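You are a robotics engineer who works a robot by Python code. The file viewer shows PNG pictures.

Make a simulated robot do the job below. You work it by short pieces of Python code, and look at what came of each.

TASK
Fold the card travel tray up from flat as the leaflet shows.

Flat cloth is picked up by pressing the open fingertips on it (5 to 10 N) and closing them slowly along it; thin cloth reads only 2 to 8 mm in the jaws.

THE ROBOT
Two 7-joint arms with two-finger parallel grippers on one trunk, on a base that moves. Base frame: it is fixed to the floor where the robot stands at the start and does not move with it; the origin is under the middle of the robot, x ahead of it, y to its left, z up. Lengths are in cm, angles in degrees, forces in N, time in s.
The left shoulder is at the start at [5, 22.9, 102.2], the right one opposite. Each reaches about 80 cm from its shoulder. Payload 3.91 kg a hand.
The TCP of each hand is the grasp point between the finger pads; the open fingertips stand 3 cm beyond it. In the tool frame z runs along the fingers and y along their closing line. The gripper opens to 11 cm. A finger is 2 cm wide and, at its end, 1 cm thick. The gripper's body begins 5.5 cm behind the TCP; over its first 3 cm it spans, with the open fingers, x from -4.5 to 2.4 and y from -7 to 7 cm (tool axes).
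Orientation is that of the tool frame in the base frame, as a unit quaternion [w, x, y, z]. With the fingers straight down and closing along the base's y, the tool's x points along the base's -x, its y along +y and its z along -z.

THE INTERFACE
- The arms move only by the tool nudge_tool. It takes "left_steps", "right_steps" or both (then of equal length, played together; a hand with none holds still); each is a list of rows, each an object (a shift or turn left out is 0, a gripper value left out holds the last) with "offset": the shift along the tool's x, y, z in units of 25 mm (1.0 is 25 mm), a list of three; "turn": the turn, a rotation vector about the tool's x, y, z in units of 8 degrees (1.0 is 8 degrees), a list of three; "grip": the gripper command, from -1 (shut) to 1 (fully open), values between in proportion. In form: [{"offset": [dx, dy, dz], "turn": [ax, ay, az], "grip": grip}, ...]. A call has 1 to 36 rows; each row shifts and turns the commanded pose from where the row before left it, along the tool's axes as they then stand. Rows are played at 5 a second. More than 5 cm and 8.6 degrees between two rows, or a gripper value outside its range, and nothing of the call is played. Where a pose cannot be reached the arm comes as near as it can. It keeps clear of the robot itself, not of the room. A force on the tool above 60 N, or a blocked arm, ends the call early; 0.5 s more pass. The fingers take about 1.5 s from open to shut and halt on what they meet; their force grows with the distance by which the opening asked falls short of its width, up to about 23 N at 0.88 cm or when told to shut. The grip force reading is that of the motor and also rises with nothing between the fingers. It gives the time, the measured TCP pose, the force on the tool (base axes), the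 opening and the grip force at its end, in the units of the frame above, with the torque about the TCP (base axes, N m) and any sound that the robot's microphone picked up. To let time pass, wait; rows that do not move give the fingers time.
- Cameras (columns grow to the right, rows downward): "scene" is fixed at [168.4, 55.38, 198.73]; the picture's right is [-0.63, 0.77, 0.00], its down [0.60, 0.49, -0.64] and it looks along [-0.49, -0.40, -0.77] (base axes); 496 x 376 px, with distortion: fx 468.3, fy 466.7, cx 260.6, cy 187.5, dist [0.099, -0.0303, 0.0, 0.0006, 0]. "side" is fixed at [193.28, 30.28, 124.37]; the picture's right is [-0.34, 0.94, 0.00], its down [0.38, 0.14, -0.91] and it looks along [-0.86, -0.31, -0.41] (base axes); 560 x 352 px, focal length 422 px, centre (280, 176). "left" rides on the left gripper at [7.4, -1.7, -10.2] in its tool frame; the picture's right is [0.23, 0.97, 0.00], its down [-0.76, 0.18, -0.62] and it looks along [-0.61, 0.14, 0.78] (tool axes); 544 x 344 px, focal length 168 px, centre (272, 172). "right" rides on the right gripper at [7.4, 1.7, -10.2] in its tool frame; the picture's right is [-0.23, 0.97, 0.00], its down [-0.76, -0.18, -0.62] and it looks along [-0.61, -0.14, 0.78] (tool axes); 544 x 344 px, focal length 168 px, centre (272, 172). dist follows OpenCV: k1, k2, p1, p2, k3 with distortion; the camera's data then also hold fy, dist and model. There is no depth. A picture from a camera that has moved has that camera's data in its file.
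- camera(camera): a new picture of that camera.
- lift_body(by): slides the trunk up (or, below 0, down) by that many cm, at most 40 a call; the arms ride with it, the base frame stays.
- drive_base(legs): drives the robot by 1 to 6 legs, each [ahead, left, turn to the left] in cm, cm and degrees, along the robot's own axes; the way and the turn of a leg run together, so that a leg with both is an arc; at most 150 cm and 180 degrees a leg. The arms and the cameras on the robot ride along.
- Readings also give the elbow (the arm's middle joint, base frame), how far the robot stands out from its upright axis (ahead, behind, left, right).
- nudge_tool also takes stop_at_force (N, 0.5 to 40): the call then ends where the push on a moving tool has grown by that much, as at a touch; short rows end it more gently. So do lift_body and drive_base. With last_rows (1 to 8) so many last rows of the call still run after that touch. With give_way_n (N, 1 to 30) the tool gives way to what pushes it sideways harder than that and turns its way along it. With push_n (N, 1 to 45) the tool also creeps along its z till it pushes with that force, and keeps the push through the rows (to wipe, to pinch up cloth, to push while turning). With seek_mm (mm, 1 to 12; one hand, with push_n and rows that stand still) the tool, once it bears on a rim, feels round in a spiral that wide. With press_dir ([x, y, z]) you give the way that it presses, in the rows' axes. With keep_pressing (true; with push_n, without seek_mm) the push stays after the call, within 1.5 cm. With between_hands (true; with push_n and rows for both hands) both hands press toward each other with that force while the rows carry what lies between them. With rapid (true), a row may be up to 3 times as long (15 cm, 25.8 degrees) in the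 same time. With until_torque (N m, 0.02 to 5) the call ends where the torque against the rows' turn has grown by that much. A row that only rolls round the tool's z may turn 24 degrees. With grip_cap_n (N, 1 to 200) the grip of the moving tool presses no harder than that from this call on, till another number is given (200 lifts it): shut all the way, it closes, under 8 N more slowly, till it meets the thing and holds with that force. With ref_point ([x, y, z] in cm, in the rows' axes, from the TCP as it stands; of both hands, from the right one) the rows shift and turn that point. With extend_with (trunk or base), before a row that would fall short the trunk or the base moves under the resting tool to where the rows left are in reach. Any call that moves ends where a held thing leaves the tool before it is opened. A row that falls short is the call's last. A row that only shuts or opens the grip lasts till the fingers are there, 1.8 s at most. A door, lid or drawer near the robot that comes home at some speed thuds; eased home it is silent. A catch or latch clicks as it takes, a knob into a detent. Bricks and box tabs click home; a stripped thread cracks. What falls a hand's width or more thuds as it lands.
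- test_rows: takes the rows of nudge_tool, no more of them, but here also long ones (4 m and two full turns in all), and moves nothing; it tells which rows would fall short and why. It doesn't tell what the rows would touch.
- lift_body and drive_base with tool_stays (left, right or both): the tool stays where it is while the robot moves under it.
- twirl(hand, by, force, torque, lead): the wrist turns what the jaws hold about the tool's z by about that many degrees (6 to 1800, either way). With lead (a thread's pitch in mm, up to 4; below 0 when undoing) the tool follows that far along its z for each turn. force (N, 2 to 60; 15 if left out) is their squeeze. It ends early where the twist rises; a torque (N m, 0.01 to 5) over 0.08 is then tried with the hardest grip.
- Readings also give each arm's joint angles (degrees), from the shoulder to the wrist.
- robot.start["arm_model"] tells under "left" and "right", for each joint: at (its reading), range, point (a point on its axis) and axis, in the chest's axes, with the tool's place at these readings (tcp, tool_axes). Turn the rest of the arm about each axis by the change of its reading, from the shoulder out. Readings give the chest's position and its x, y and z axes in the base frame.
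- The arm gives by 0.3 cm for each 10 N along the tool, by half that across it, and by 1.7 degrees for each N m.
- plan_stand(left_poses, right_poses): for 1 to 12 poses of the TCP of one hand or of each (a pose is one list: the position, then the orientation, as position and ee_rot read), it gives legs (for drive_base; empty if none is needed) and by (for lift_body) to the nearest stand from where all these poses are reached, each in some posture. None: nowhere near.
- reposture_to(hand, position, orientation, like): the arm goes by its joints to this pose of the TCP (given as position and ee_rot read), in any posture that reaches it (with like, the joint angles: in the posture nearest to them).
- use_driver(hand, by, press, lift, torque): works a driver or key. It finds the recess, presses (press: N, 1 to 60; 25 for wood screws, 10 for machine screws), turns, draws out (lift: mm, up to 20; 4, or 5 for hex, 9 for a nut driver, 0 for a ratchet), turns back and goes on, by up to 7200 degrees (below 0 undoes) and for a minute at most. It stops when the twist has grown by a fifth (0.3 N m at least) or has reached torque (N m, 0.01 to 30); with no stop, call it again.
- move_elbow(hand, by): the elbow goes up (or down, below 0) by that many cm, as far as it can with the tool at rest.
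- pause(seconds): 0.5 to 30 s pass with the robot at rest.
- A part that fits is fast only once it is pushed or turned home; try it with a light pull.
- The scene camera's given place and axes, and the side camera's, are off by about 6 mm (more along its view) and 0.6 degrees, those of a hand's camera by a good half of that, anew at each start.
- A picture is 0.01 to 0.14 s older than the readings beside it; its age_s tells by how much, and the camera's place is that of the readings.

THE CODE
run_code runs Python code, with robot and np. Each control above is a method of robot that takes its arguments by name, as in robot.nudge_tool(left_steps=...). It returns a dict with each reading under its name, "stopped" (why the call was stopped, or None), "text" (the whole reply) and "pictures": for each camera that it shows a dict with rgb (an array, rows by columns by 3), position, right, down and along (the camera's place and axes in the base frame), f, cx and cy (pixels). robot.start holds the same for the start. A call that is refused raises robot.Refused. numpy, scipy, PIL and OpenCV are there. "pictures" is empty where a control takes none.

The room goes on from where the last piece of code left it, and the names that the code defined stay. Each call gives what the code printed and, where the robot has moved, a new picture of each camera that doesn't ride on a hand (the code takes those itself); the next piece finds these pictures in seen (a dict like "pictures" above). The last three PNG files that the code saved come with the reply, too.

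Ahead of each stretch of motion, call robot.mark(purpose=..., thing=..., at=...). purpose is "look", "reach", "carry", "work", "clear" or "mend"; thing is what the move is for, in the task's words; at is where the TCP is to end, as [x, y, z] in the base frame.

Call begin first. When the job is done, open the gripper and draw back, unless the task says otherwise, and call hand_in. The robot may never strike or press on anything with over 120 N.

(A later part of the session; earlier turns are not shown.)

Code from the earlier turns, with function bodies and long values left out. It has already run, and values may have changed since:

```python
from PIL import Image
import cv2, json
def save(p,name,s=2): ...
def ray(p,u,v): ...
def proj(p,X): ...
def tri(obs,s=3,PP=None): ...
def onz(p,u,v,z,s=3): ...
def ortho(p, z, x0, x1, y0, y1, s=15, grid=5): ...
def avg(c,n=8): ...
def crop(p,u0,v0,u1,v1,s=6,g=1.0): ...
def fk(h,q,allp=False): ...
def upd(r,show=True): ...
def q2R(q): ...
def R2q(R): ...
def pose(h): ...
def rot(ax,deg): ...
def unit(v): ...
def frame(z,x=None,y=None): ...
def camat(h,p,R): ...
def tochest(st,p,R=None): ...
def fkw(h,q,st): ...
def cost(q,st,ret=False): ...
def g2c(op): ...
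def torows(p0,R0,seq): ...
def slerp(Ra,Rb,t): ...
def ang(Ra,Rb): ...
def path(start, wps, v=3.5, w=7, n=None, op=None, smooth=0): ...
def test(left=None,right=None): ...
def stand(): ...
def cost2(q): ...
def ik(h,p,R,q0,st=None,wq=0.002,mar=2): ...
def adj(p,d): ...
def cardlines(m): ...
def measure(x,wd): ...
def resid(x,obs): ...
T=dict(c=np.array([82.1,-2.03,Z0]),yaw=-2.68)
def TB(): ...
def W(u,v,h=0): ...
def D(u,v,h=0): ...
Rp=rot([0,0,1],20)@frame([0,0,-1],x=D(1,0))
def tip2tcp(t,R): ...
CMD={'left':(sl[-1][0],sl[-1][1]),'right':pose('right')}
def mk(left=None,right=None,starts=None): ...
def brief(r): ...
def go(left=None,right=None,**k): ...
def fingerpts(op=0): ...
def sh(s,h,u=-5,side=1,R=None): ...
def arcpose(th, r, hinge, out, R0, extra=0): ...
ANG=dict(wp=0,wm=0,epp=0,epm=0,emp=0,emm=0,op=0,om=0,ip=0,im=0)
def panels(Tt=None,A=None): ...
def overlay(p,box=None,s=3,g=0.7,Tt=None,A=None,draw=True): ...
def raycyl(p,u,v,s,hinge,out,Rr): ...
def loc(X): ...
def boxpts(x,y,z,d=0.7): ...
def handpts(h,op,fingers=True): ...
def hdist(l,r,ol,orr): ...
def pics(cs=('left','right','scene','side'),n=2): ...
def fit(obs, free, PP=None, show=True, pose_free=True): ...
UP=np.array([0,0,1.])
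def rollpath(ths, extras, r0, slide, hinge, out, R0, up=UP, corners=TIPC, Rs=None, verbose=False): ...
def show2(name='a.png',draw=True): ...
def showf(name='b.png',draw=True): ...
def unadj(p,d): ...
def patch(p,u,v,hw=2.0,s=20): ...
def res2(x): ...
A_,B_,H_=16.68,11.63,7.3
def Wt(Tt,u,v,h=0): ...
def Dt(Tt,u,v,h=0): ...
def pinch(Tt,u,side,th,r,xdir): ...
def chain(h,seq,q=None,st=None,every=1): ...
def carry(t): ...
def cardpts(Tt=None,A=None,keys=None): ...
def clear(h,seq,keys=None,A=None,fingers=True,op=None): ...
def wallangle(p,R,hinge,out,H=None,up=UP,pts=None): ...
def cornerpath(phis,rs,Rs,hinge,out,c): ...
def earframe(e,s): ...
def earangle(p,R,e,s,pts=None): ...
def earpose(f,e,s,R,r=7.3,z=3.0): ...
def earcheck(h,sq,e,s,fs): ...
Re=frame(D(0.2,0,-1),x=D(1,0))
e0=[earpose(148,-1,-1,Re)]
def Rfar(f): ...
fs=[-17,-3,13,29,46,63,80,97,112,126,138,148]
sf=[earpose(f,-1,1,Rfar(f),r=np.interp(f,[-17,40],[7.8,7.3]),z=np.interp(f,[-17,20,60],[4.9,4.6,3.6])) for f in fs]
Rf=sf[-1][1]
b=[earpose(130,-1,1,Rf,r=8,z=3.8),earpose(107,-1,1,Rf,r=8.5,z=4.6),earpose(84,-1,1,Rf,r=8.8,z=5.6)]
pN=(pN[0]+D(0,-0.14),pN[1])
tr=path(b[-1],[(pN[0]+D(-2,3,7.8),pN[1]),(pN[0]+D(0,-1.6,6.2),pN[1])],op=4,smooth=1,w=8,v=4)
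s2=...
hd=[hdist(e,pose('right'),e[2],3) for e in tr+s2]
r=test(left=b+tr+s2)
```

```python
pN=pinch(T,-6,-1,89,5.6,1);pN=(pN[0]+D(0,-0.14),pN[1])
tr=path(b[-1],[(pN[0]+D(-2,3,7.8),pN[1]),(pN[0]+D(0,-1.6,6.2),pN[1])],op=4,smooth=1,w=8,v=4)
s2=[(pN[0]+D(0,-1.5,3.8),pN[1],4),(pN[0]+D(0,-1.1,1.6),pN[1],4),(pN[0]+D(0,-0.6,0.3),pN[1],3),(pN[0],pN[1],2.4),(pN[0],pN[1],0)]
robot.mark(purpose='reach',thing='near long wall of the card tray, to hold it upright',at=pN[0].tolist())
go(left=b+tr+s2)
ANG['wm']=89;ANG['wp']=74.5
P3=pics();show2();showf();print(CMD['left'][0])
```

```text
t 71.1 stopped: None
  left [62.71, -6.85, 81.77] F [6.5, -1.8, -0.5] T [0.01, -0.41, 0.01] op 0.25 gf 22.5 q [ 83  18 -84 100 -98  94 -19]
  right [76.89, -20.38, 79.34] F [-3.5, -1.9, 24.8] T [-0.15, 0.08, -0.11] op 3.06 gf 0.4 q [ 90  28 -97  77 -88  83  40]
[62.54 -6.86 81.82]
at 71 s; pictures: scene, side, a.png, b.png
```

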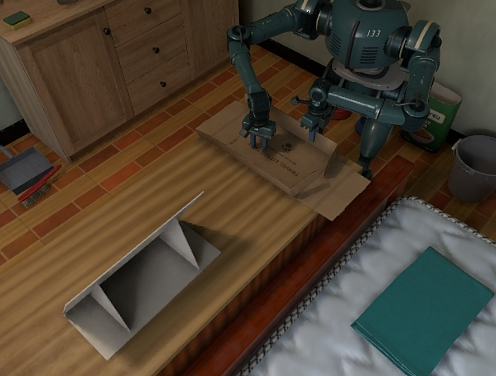

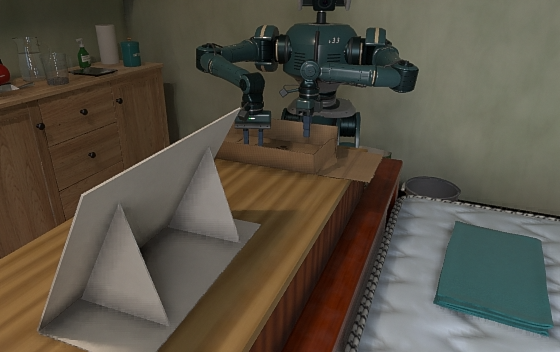

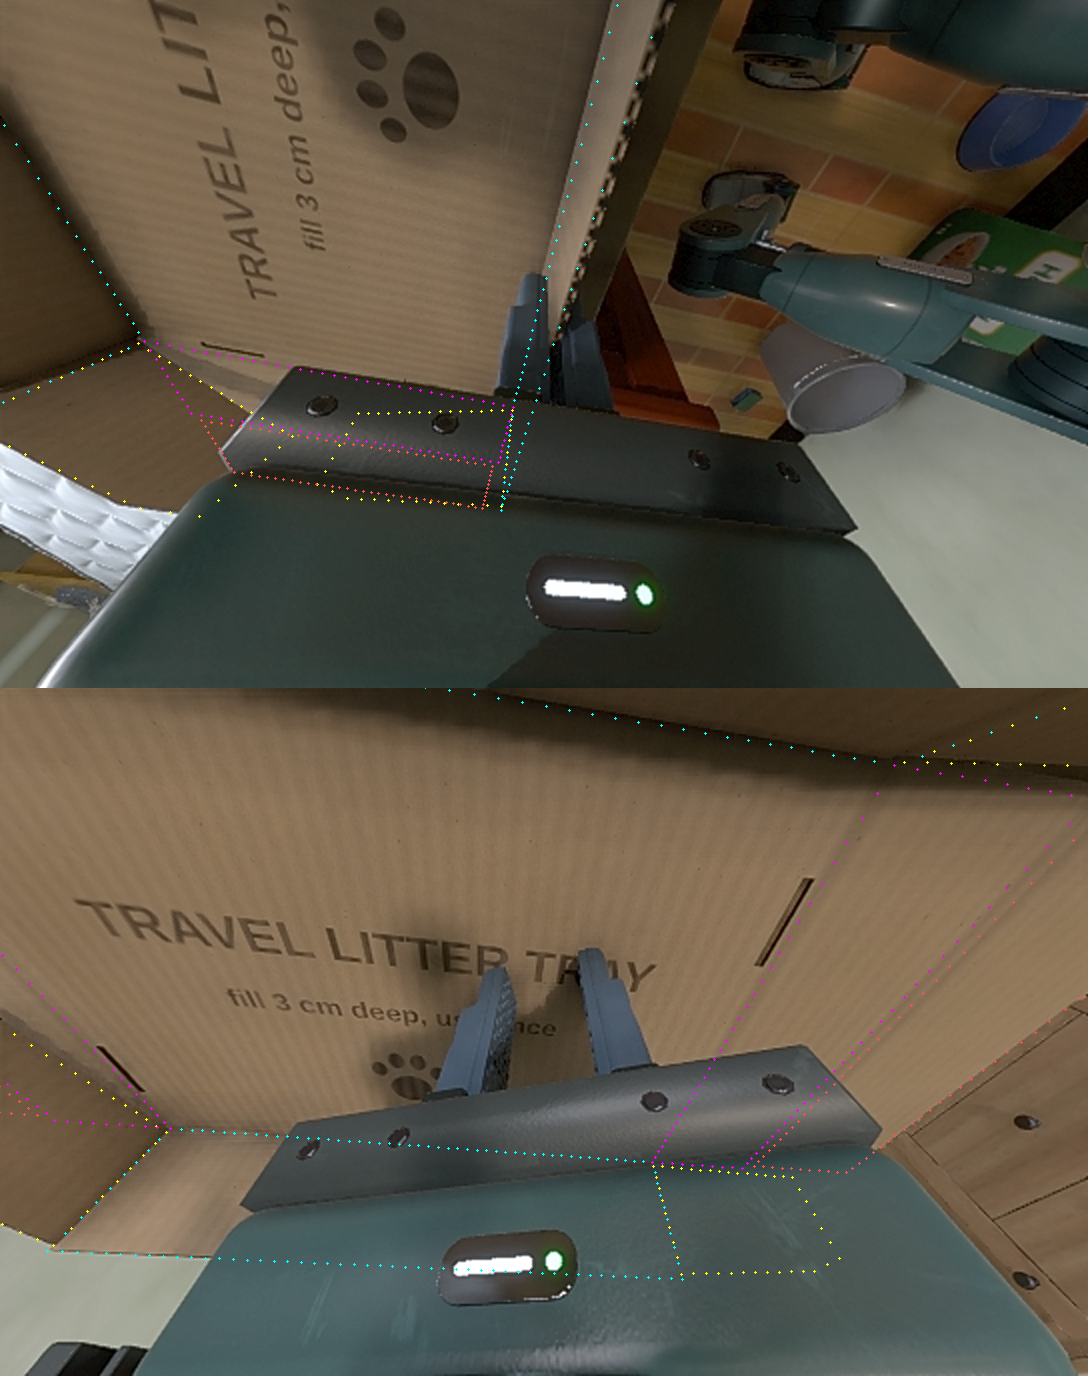

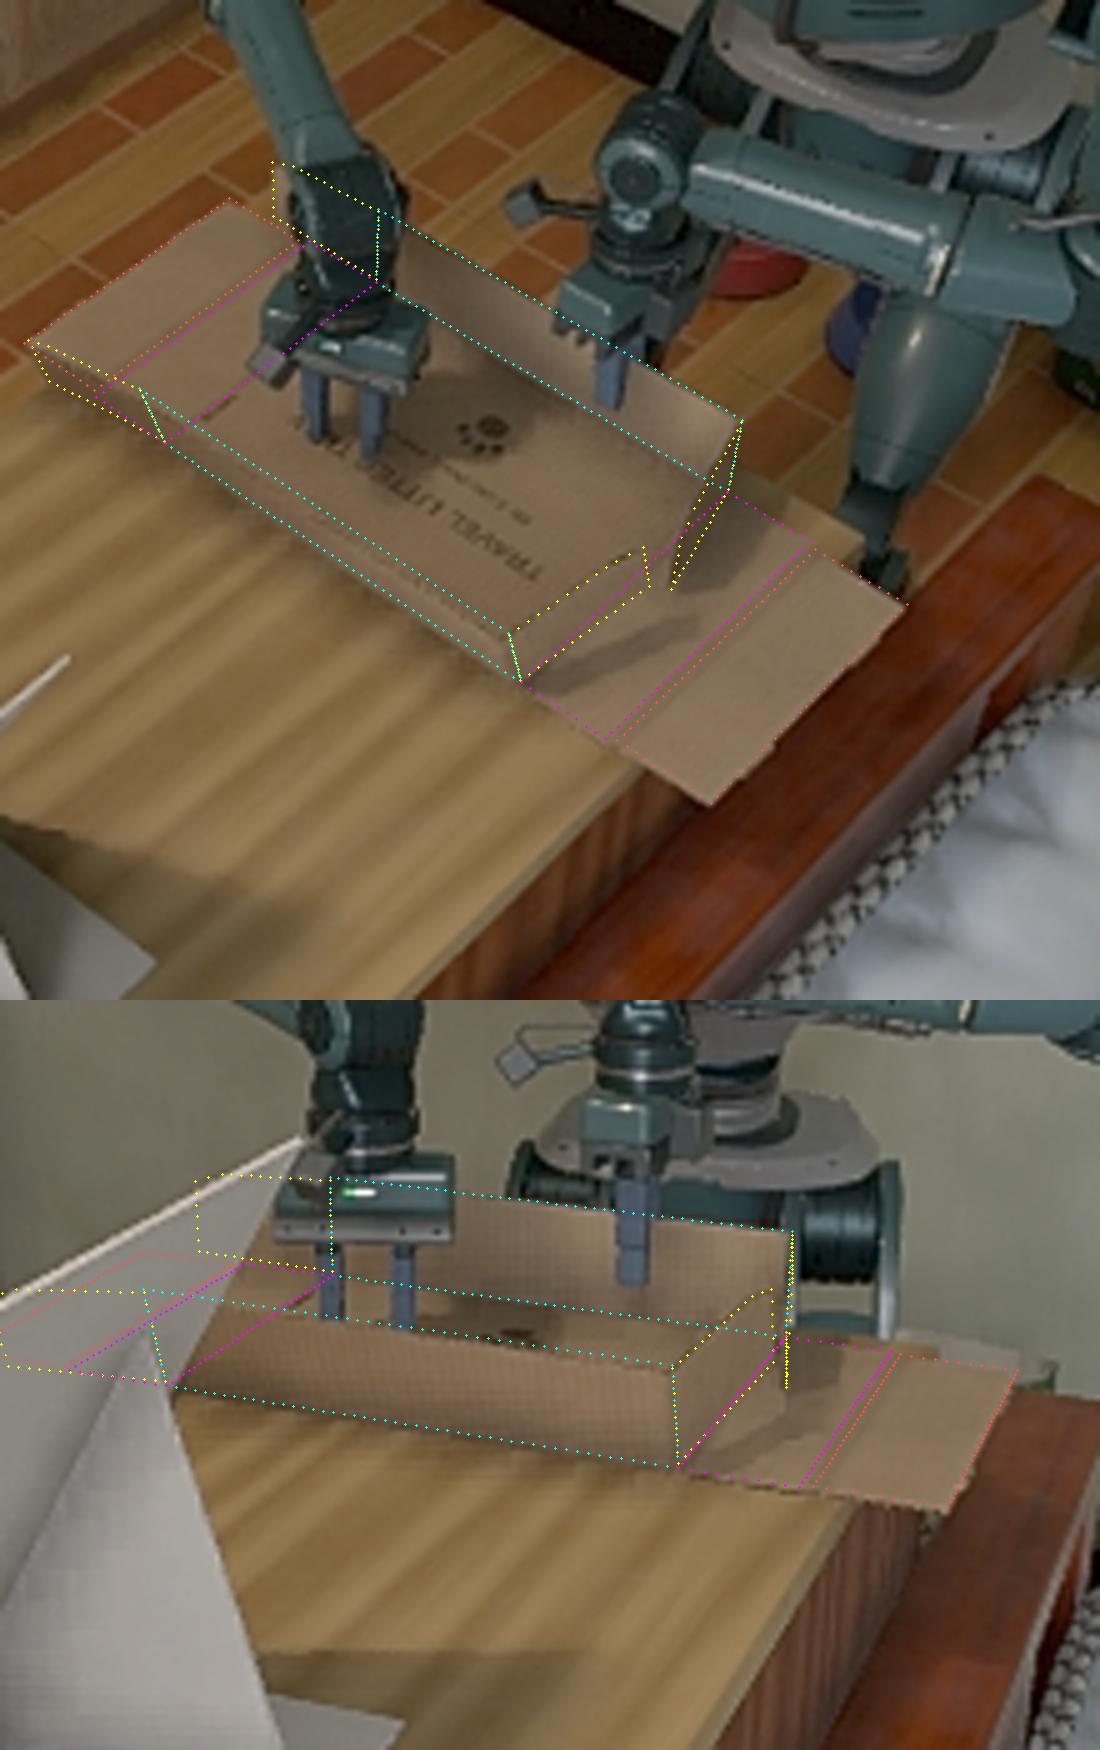

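```python
T['c']=W(0,-0.12)
hN=W(-6,-B_)
def wallpose(th): 
    Rr=rot(np.cross(D(0,-1),UP),th-89);return (hN+Rr@(pN[0]-hN),Rr@pN[1],0)
ANG['wm']=77;ANG['emp']=73
def Rfr(f): return frame(D(-np.interp(f,[0,70],[0.05,0.25]),np.interp(f,[0,70,150],[0.25,0.1,0.1]),-1),x=D(0,1))
fs=[-19,-3,13,29,46,63,80,97,113,128,142,153]
sf=[earpose(f,1,1,Rfr(f),r=np.interp(f,[-17,40],[7.8,7.3]),z=np.interp(f,[-17,20,60],[4.3,4.2,3.6])) for f in fs];earcheck('right',sf,1,1,fs)
CMD['right']=(pose('right')[0]-[0,0,0.9],pose('right')[1])
tr1=path(CMD['right'],[(W(8.5,3.5,7),Rp),(W(15,8,13),slerp(Rp,sf[0][1],.6)),(sf[0][0]+[-0.3,0,5.6],sf[0][1]),sf[0]],smooth=1,w=8,v=3.2,op=0)
tr1[0][2]=3
print(clear('right',tr1))
ANG['epp']=76
Rn=frame(D(-0.3,0,-1),x=D(0,1))
fs2=[-20,-4,12,29,46,63,80,97,113,128,142,153]
sn=[earpose(f,1,-1,Rn,z=3.2) for f in fs2];earcheck('right',sn,1,-1,fs2)
Rf=sf[-1][1]
b=[earpose(130,1,1,Rf,r=8,z=3.8),earpose(107,1,1,Rf,r=8.5,z=4.4),earpose(84,1,1,Rf,r=9,z=5)]
tr2=path(b[-1],[(W(A_+6,-1,12),slerp(Rf,Rn,.4)),(sn[0][0]+[2.5,0,7.8],Rn),(sn[0][0]+[-0.5,0,6],Rn),sn[0]],smooth=1,w=8,v=3.2,op=0)
print(clear('right',tr2));print([hdist(wallpose(77),e,0,0) for e in sf[-2:]+sn[-3:]])
r=test(right=tr1+sf[1:]);r=test(right=[tr1[3],sf[0],sf[5],sf[-1]]+b+tr2+sn[1:])
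ANG['epp']=-5
```

```text
contact [(-19.0, 7.9, 6.5), (-3.0, 8.7, 6.5), (13.0, 6.4, 6.6), (29.0, 7.1, 6.6), (46.0, 7.9, 6.5), (63.0, 8.6, 6.3), (80.0, 8.0, 3.5), (96.9, 6.5, 4.2), (113.0, 6.7, 4.2), (128.0, 7.1, 4.2), (142.0, 7.4, 4.2), (153.0, 7.6, 4.2)]
body [3.8, 4.8, 5.0, 4.9, 4.8, 5.1, 5.4, 5.8, 6.0, 6.3, 6.4, 6.2]
others [3.8, 4.3, 3.8, 3.9, 4.3, 4.6, 5.0, 5.1, 5.0, 4.9, 4.5, 3.5]
[1.9, 4.3, 6.2, 5.7, 4.7, 3.5, 2.6, 2.2, 2.2, 2.2, 1.7]
contact [(-20.0, 8.6, 6.5), (-4.0, 9.4, 6.2), (12.0, 7.0, 6.6), (29.0, 7.5, 6.5), (46.0, 8.0, 6.2), (63.0, 7.6, 3.3), (80.0, 8.0, 3.3), (97.0, 6.4, 3.7), (113.0, 6.7, 3.7), (128.0, 7.0, 3.7), (142.0, 7.4, 3.7), (153.0, 7.6, 3.7)]
body [3.8, 4.4, 4.6, 4.7, 5.0, 5.2, 5.4, 5.5, 5.8, 5.7, 5.1, 4.6]
others [4.8, 3.2, 2.8, 3.2, 3.7, 4.1, 4.4, 4.5, 4.4, 4.3, 4.1, 3.4]
[0.1, 2.9, 5.7, 6.4, 4.0, 2.9, 2.6, 2.9, 3.2, 3.0]
[14.69, 15.36, 6.04, 4.3, 3.07]
every row is in reach
every row is in reach
at 71 s; pictures: scene, side
```

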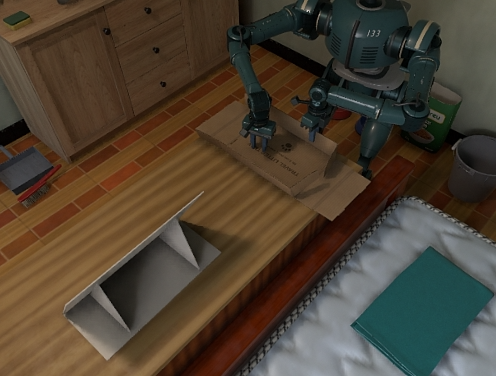

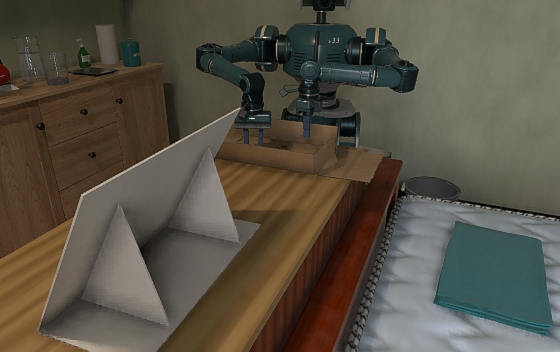

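```python
robot.mark(purpose='reach',thing='far right ear of the card tray',at=sf[0][0].tolist())
go(right=tr1,left=[wallpose(t) for t in np.interp(np.arange(len(tr1)),[1,len(tr1)-1],[89,77])])
print(CMD['right'][0])
robot.mark(purpose='work',thing='far right ear of the card tray',at=sf[-1][0].tolist())
r=go(right=sf[1:]+[sf[-1]]*5)
if not r['stopped']:
    robot.mark(purpose='reach',thing='near right ear of the card tray',at=sn[0][0].tolist())
    r=go(right=b+tr2)
ANG['epp']=76
P3=pics();show2();showf();print(CMD['right'][0])
```

```text
t 73.8 stopped: None
  left [61.43, -6.85, 81.66] F [-0.2, -0.1, 2.8] T [0.01, -0.08, -0.02] op 0.23 gf 23.0 q [  83   21  -86  112 -109   91  -11]
  right [89.88, -36.91, 81.39] F [0.7, 0.7, 0.3] T [-0.02, -0.01, 0.0] op 0.04 gf 18.0 q [ 89  36 -94  54 -92  73  29]
[ 90.07 -36.73  81.9 ]
t 77.1 stopped: None
  left [61.44, -6.85, 81.66] F [-0.9, 0.4, 3.1] T [-0.01, -0.05, 0.02] op 0.23 gf 22.9 q [  83   21  -87  111 -108   91  -11]
  right [81.3, -25.32, 83.22] F [-0.2, 0.0, 0.0] T [-0.01, -0.01, 0.0] op 0.04 gf 17.8 q [ 90  38 -91  76 -84  75  48]
  >> left_mean force: [-0.61, 0.16, 2.75]
  >> right_mean force: [-0.38, -0.23, 0.33]
t 80.3 stopped: None
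  left [61.44, -6.85, 81.66] F [-0.6, 1.1, 4.0] T [-0.01, -0.02, 0.0] op 0.23 gf 22.8 q [  82   21  -86  111 -109   91  -11]
  right [55.92, -35.56, 80.47] F [-0.4, -0.6, 0.2] T [-0.01, 0.0, 0.02] op 0.04 gf 18.2 q [ 85  84 -93 135 -87  71  59]
[ 56.   -35.6   81.12]
at 80 s; pictures: scene, side, a.png, b.png
```

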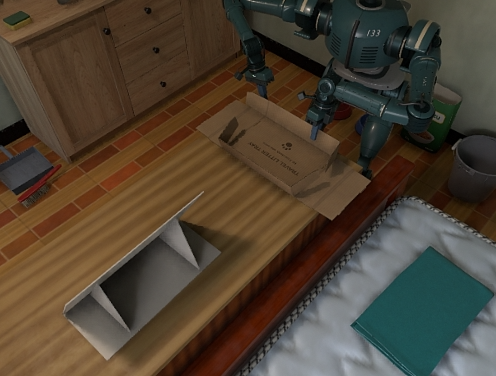

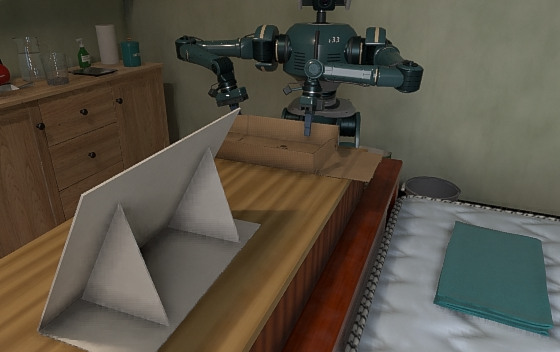

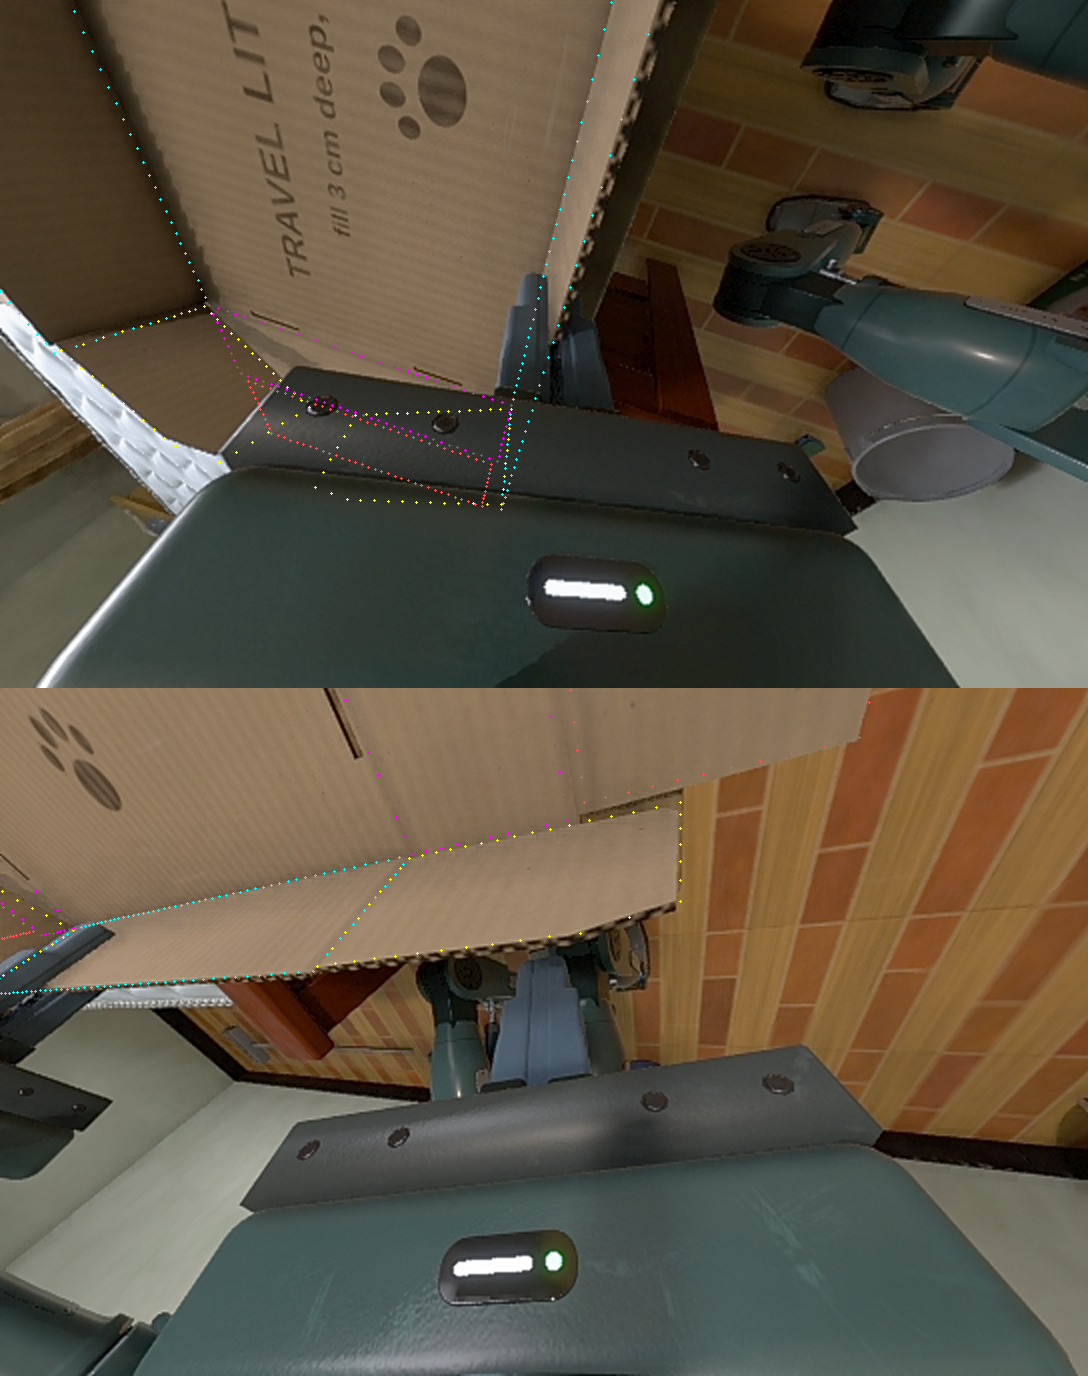

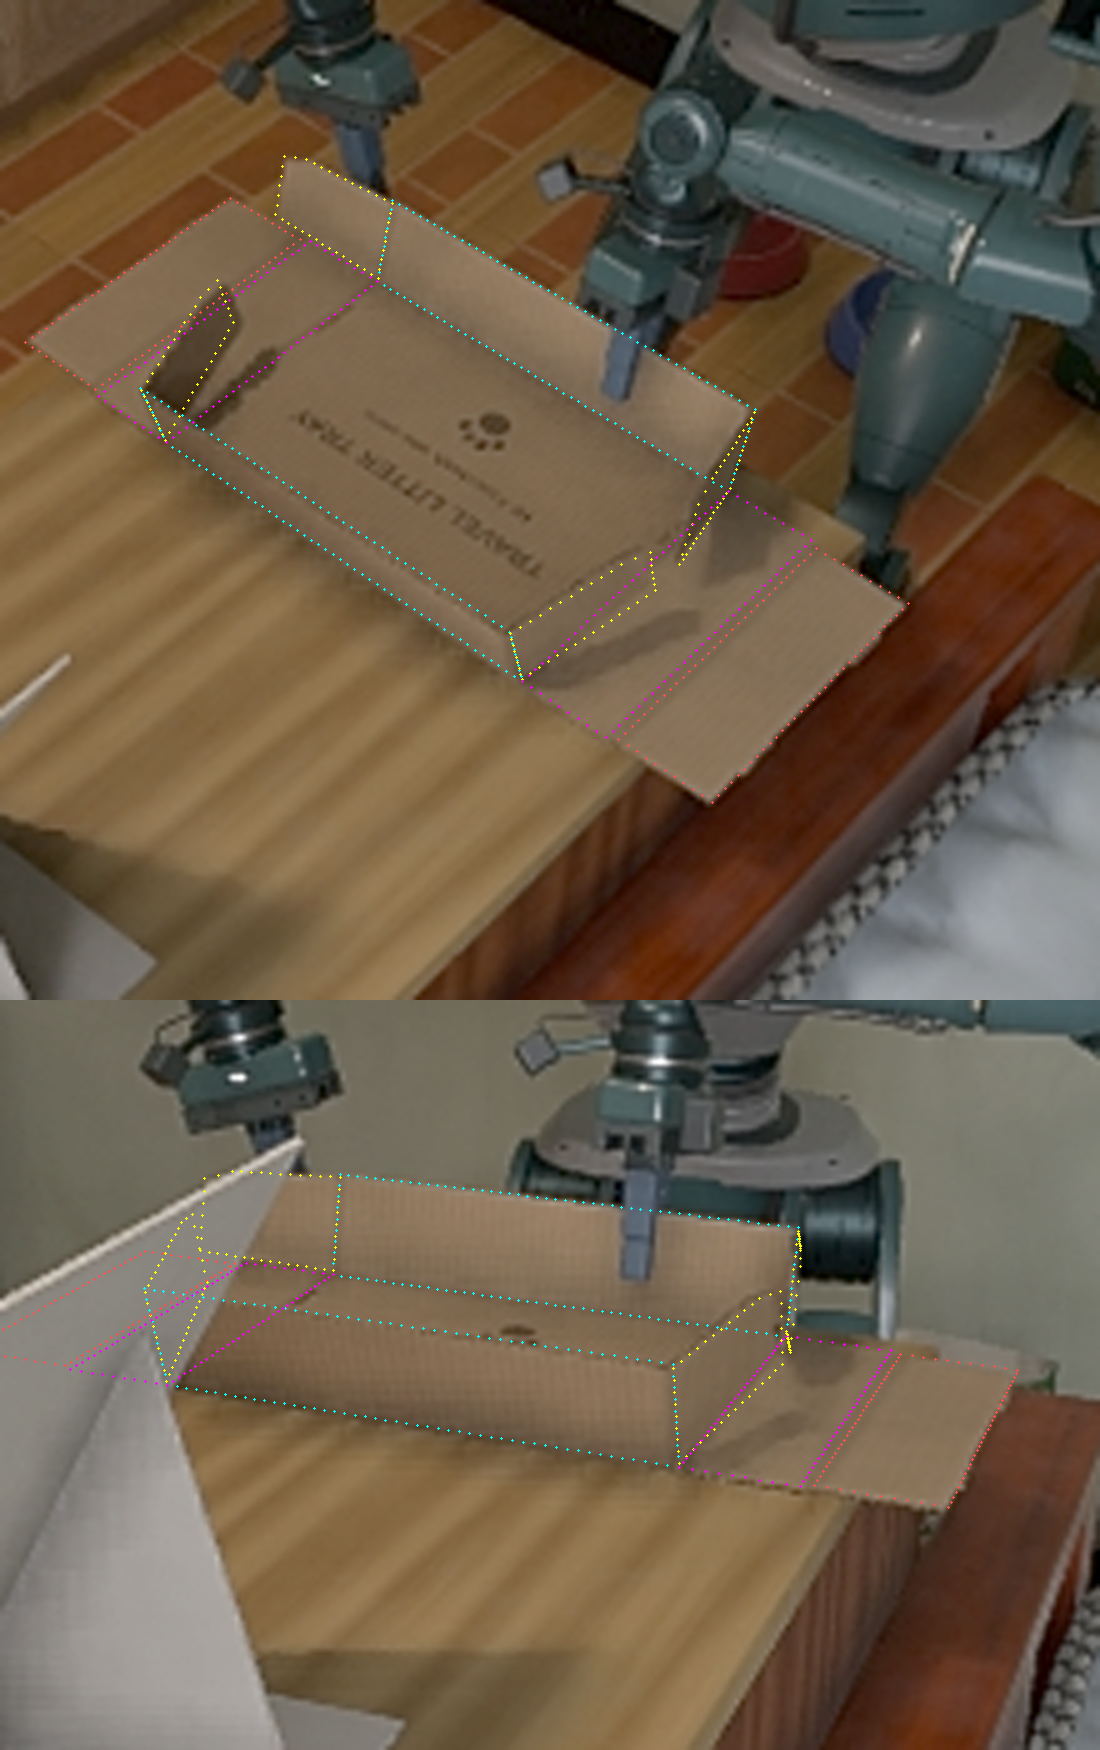

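```python
CMD['right']=pose('right')
sn[-1]=earpose(152,1,-1,Rn,z=3.2);sn2=sn+[earpose(158,1,-1,Rn,z=3.2)]
print(hdist(pose('left'),sn2[-1],0,0))
def Rt(e,tau,xs=1): t=np.radians(tau);return frame(D(-e*np.sin(t),0,-np.cos(t)),x=D(0,xs))
def SH(e,s,h,v): return W(e*(A_+s),v,h)
def upsign(e,R): return np.sign(R[:,1]@D(-e,0,1))
def flappose(e,ph,r,tau,v,op=0,c0=(0,-0.14),xs=1):
    # upper/inner finger's back tip edge at polar (ph,r) about c0
    R=Rt(e,tau,xs);t=np.radians(ph);c=np.array([0,upsign(e,R)*(op/2+1),3])
    return (SH(e,c0[0]+r*np.cos(t),c0[1]+r*np.sin(t),v)-R@c,R,op)
VR=-6.5
f0=flappose(1,-2,17.6,50,VR)
b=[earpose(136,1,-1,Rn,r=7.5,z=3.3),earpose(112,1,-1,Rn,r=7.5,z=3.4),earpose(88,1,-1,Rn,r=7.5,z=3.4),earpose(64,1,-1,Rn,r=7.8,z=3.4)]
tr=path(b[-1],[flappose(1,10,16.8,42,VR),f0],smooth=1,w=8,v=3.5,op=0)
ANG['epm']=76;ANG['epp']=72;print(clear('right',tr))
r=test(right=sn2[1:]+b+tr)
if 'every row' in r['text']:
    robot.mark(purpose='work',thing='near right ear of the card tray',at=sn2[-1][0].tolist())
    r=go(right=sn2[1:]+[sn2[-1]]*5)
    if not r['stopped']:
        robot.mark(purpose='reach',thing='right end wall of the card tray',at=f0[0].tolist())
        r=go(right=b+tr)
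P3=pics(n=4);show2();showf();print(CMD['right'][0])
def lortho(p,u0,u1,v0,v1,s=40,h=0):
    U,Vv=np.meshgrid(np.arange(u0,u1,1/s),np.arange(v1,v0,-1/s));X=T['c']+np.stack([U,Vv,0*U+h],-1)@TB().T
    uv=proj(p,X).astype(np.float32)-.5;im=cv2.remap(p['rgb'],uv[...,0],uv[...,1],cv2.INTER_CUBIC);im=np.clip(im*1.4,0,255).astype(np.uint8)
    for u in range(int(np.ceil(u0)),int(u1)+1):
        cv2.putText(im,str(u),(int((u-u0)*s),12),0,.4,(255,255,0),1)
        for v in range(int(np.ceil(v0)),int(v1)+1): cv2.circle(im,(int((u-u0)*s),int((v1-v)*s)),1,(0,255,255),-1)
    for v in range(int(np.ceil(v0)),int(v1)+1): cv2.putText(im,str(v),(2,int((v1-v)*s)),0,.4,(255,255,0),1)
    return im
Image.fromarray(lortho(P3['right'],12,35,-14,14,45)).save('c.png')
```

```text
2.61
[3.7, 3.1, 2.4, 1.8, 1.9, 2.5]
every row is in reach
t 83.7 stopped: None
  left [61.45, -6.85, 81.65] F [1.3, -0.3, 4.6] T [0.06, -0.07, 0.09] op 0.23 gf 22.8 q [  82   21  -86  111 -109   91  -11]
  right [65.14, -24.53, 83.14] F [1.0, -0.1, 0.5] T [0.0, -0.01, 0.0] op 0.04 gf 18.3 q [ 92  55 -94 115 -84  72  70]
  >> left_mean force: [0.01, 0.11, 3.89]
  >> right_mean force: [0.32, -0.09, 0.44]
t 86.2 stopped: None
  left [61.43, -6.83, 81.66] F [-1.1, 0.7, 4.8] T [-0.04, -0.03, 0.0] op 0.23 gf 22.4 q [  82   21  -86  111 -109   91  -11]
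  right [66.09, -50.53, 76.95] F [-0.9, 0.4, 1.3] T [-0.01, -0.01, 0.04] op 0.04 gf 18.3 q [ 72  86 -95  84 -35  70 -13]
[ 65.98 -50.25  76.63]
at 86 s; pictures: scene, side, a.png, b.png, c.png
```

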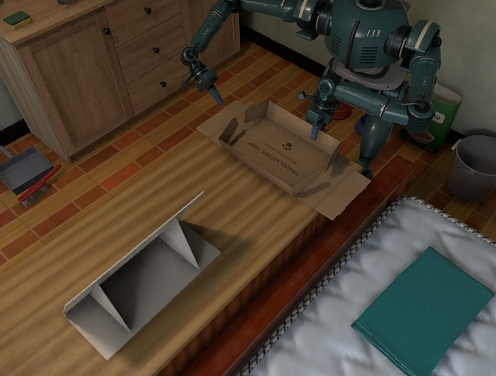

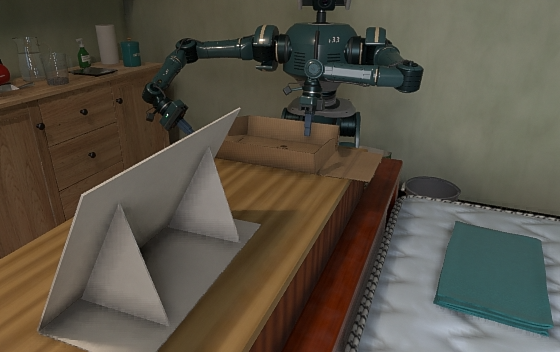

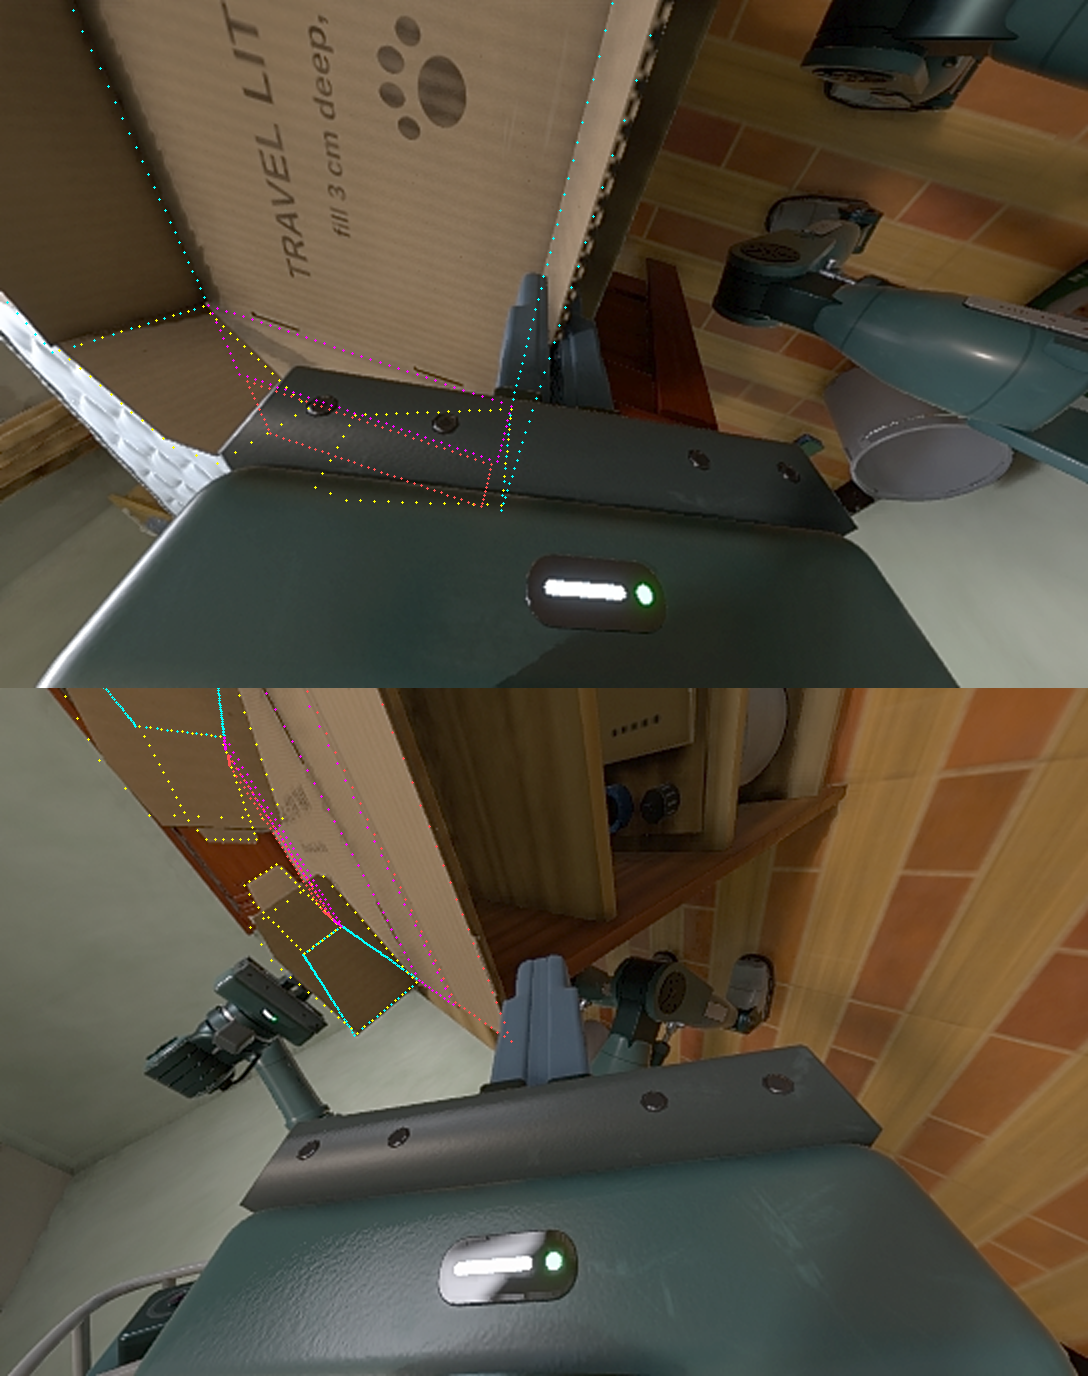

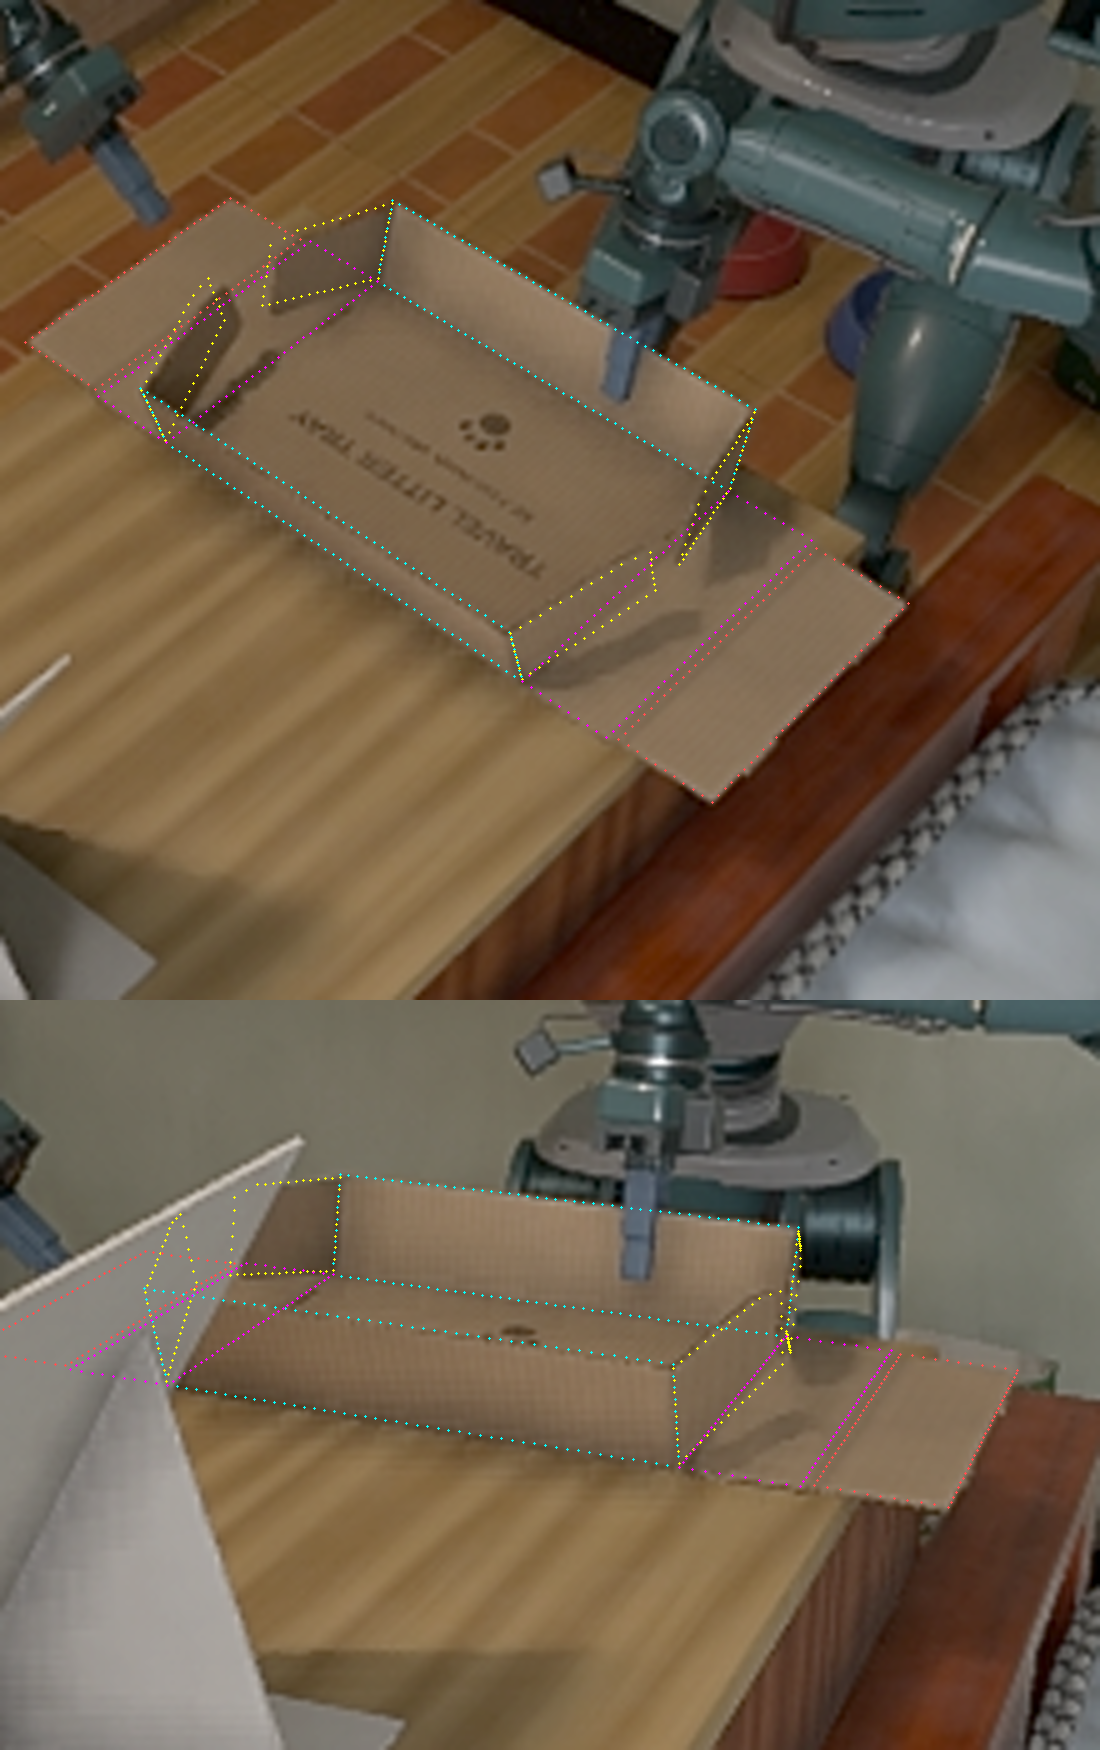

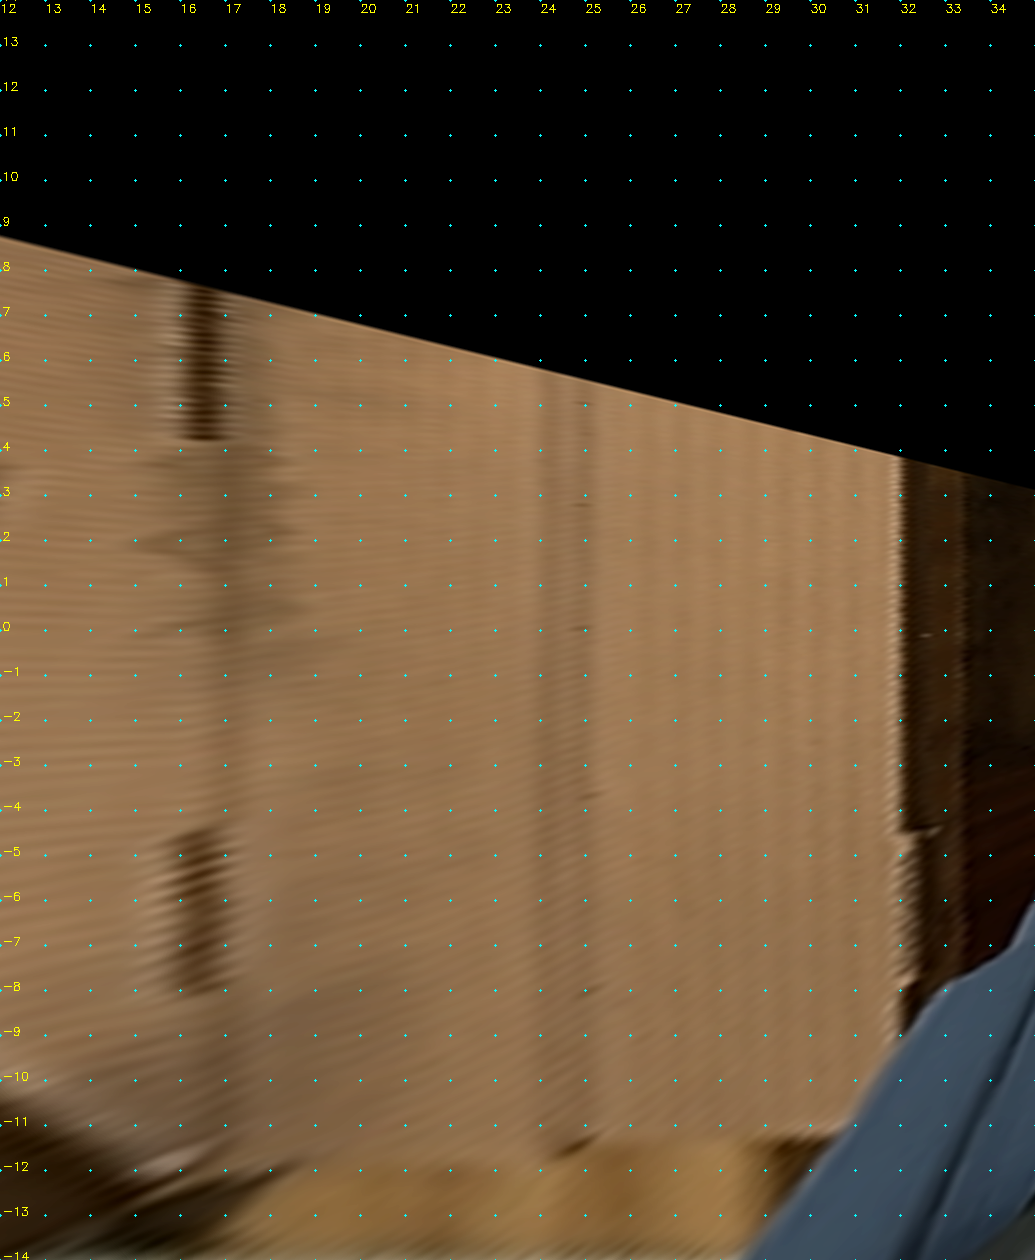

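```python
HO,SP,HI=7.1,0.68,7.2;ANG['epm']=80;ANG['epp']=78
CMD['right']=pose('right')
PH=[(-9,15.4),(-13,13.2),(-9,12.4),(-1,12.1),(8,12),(18,12),(28,12),(38,12),(48,12),(58,12),(68,11.95),(76,11.9)]
s1=[flappose(1,ph,r_,50,VR) for ph,r_ in PH]
r=test(right=s1)
if 'every row' in r['text']:
    robot.mark(purpose='work',thing='right end wall of the card tray',at=s1[-1][0].tolist())
    r=go(right=s1+[s1[-1]]*2)
ANG['op']=70;ANG['ip']=20
P3=pics(n=3);show2();showf();print(CMD['right'][0])
```

```text
every row is in reach
t 89.3 stopped: None
  left [61.4, -6.81, 81.66] F [-0.5, 1.4, 3.9] T [-0.02, -0.01, -0.02] op 0.23 gf 23.2 q [  82   21  -86  111 -109   91  -11]
  right [66.2, -35.56, 88.79] F [1.2, -1.7, -2.4] T [-0.05, 0.0, -0.03] op 0.04 gf 18.0 q [ 86  82 -88 108 -46  62  24]
  >> left_mean force: [-1.18, 1.65, 4.47]
  >> right_mean force: [0.79, -1.19, -0.79]
[ 66.59 -35.55  88.79]
at 89 s; pictures: scene, side, a.png, b.png
```

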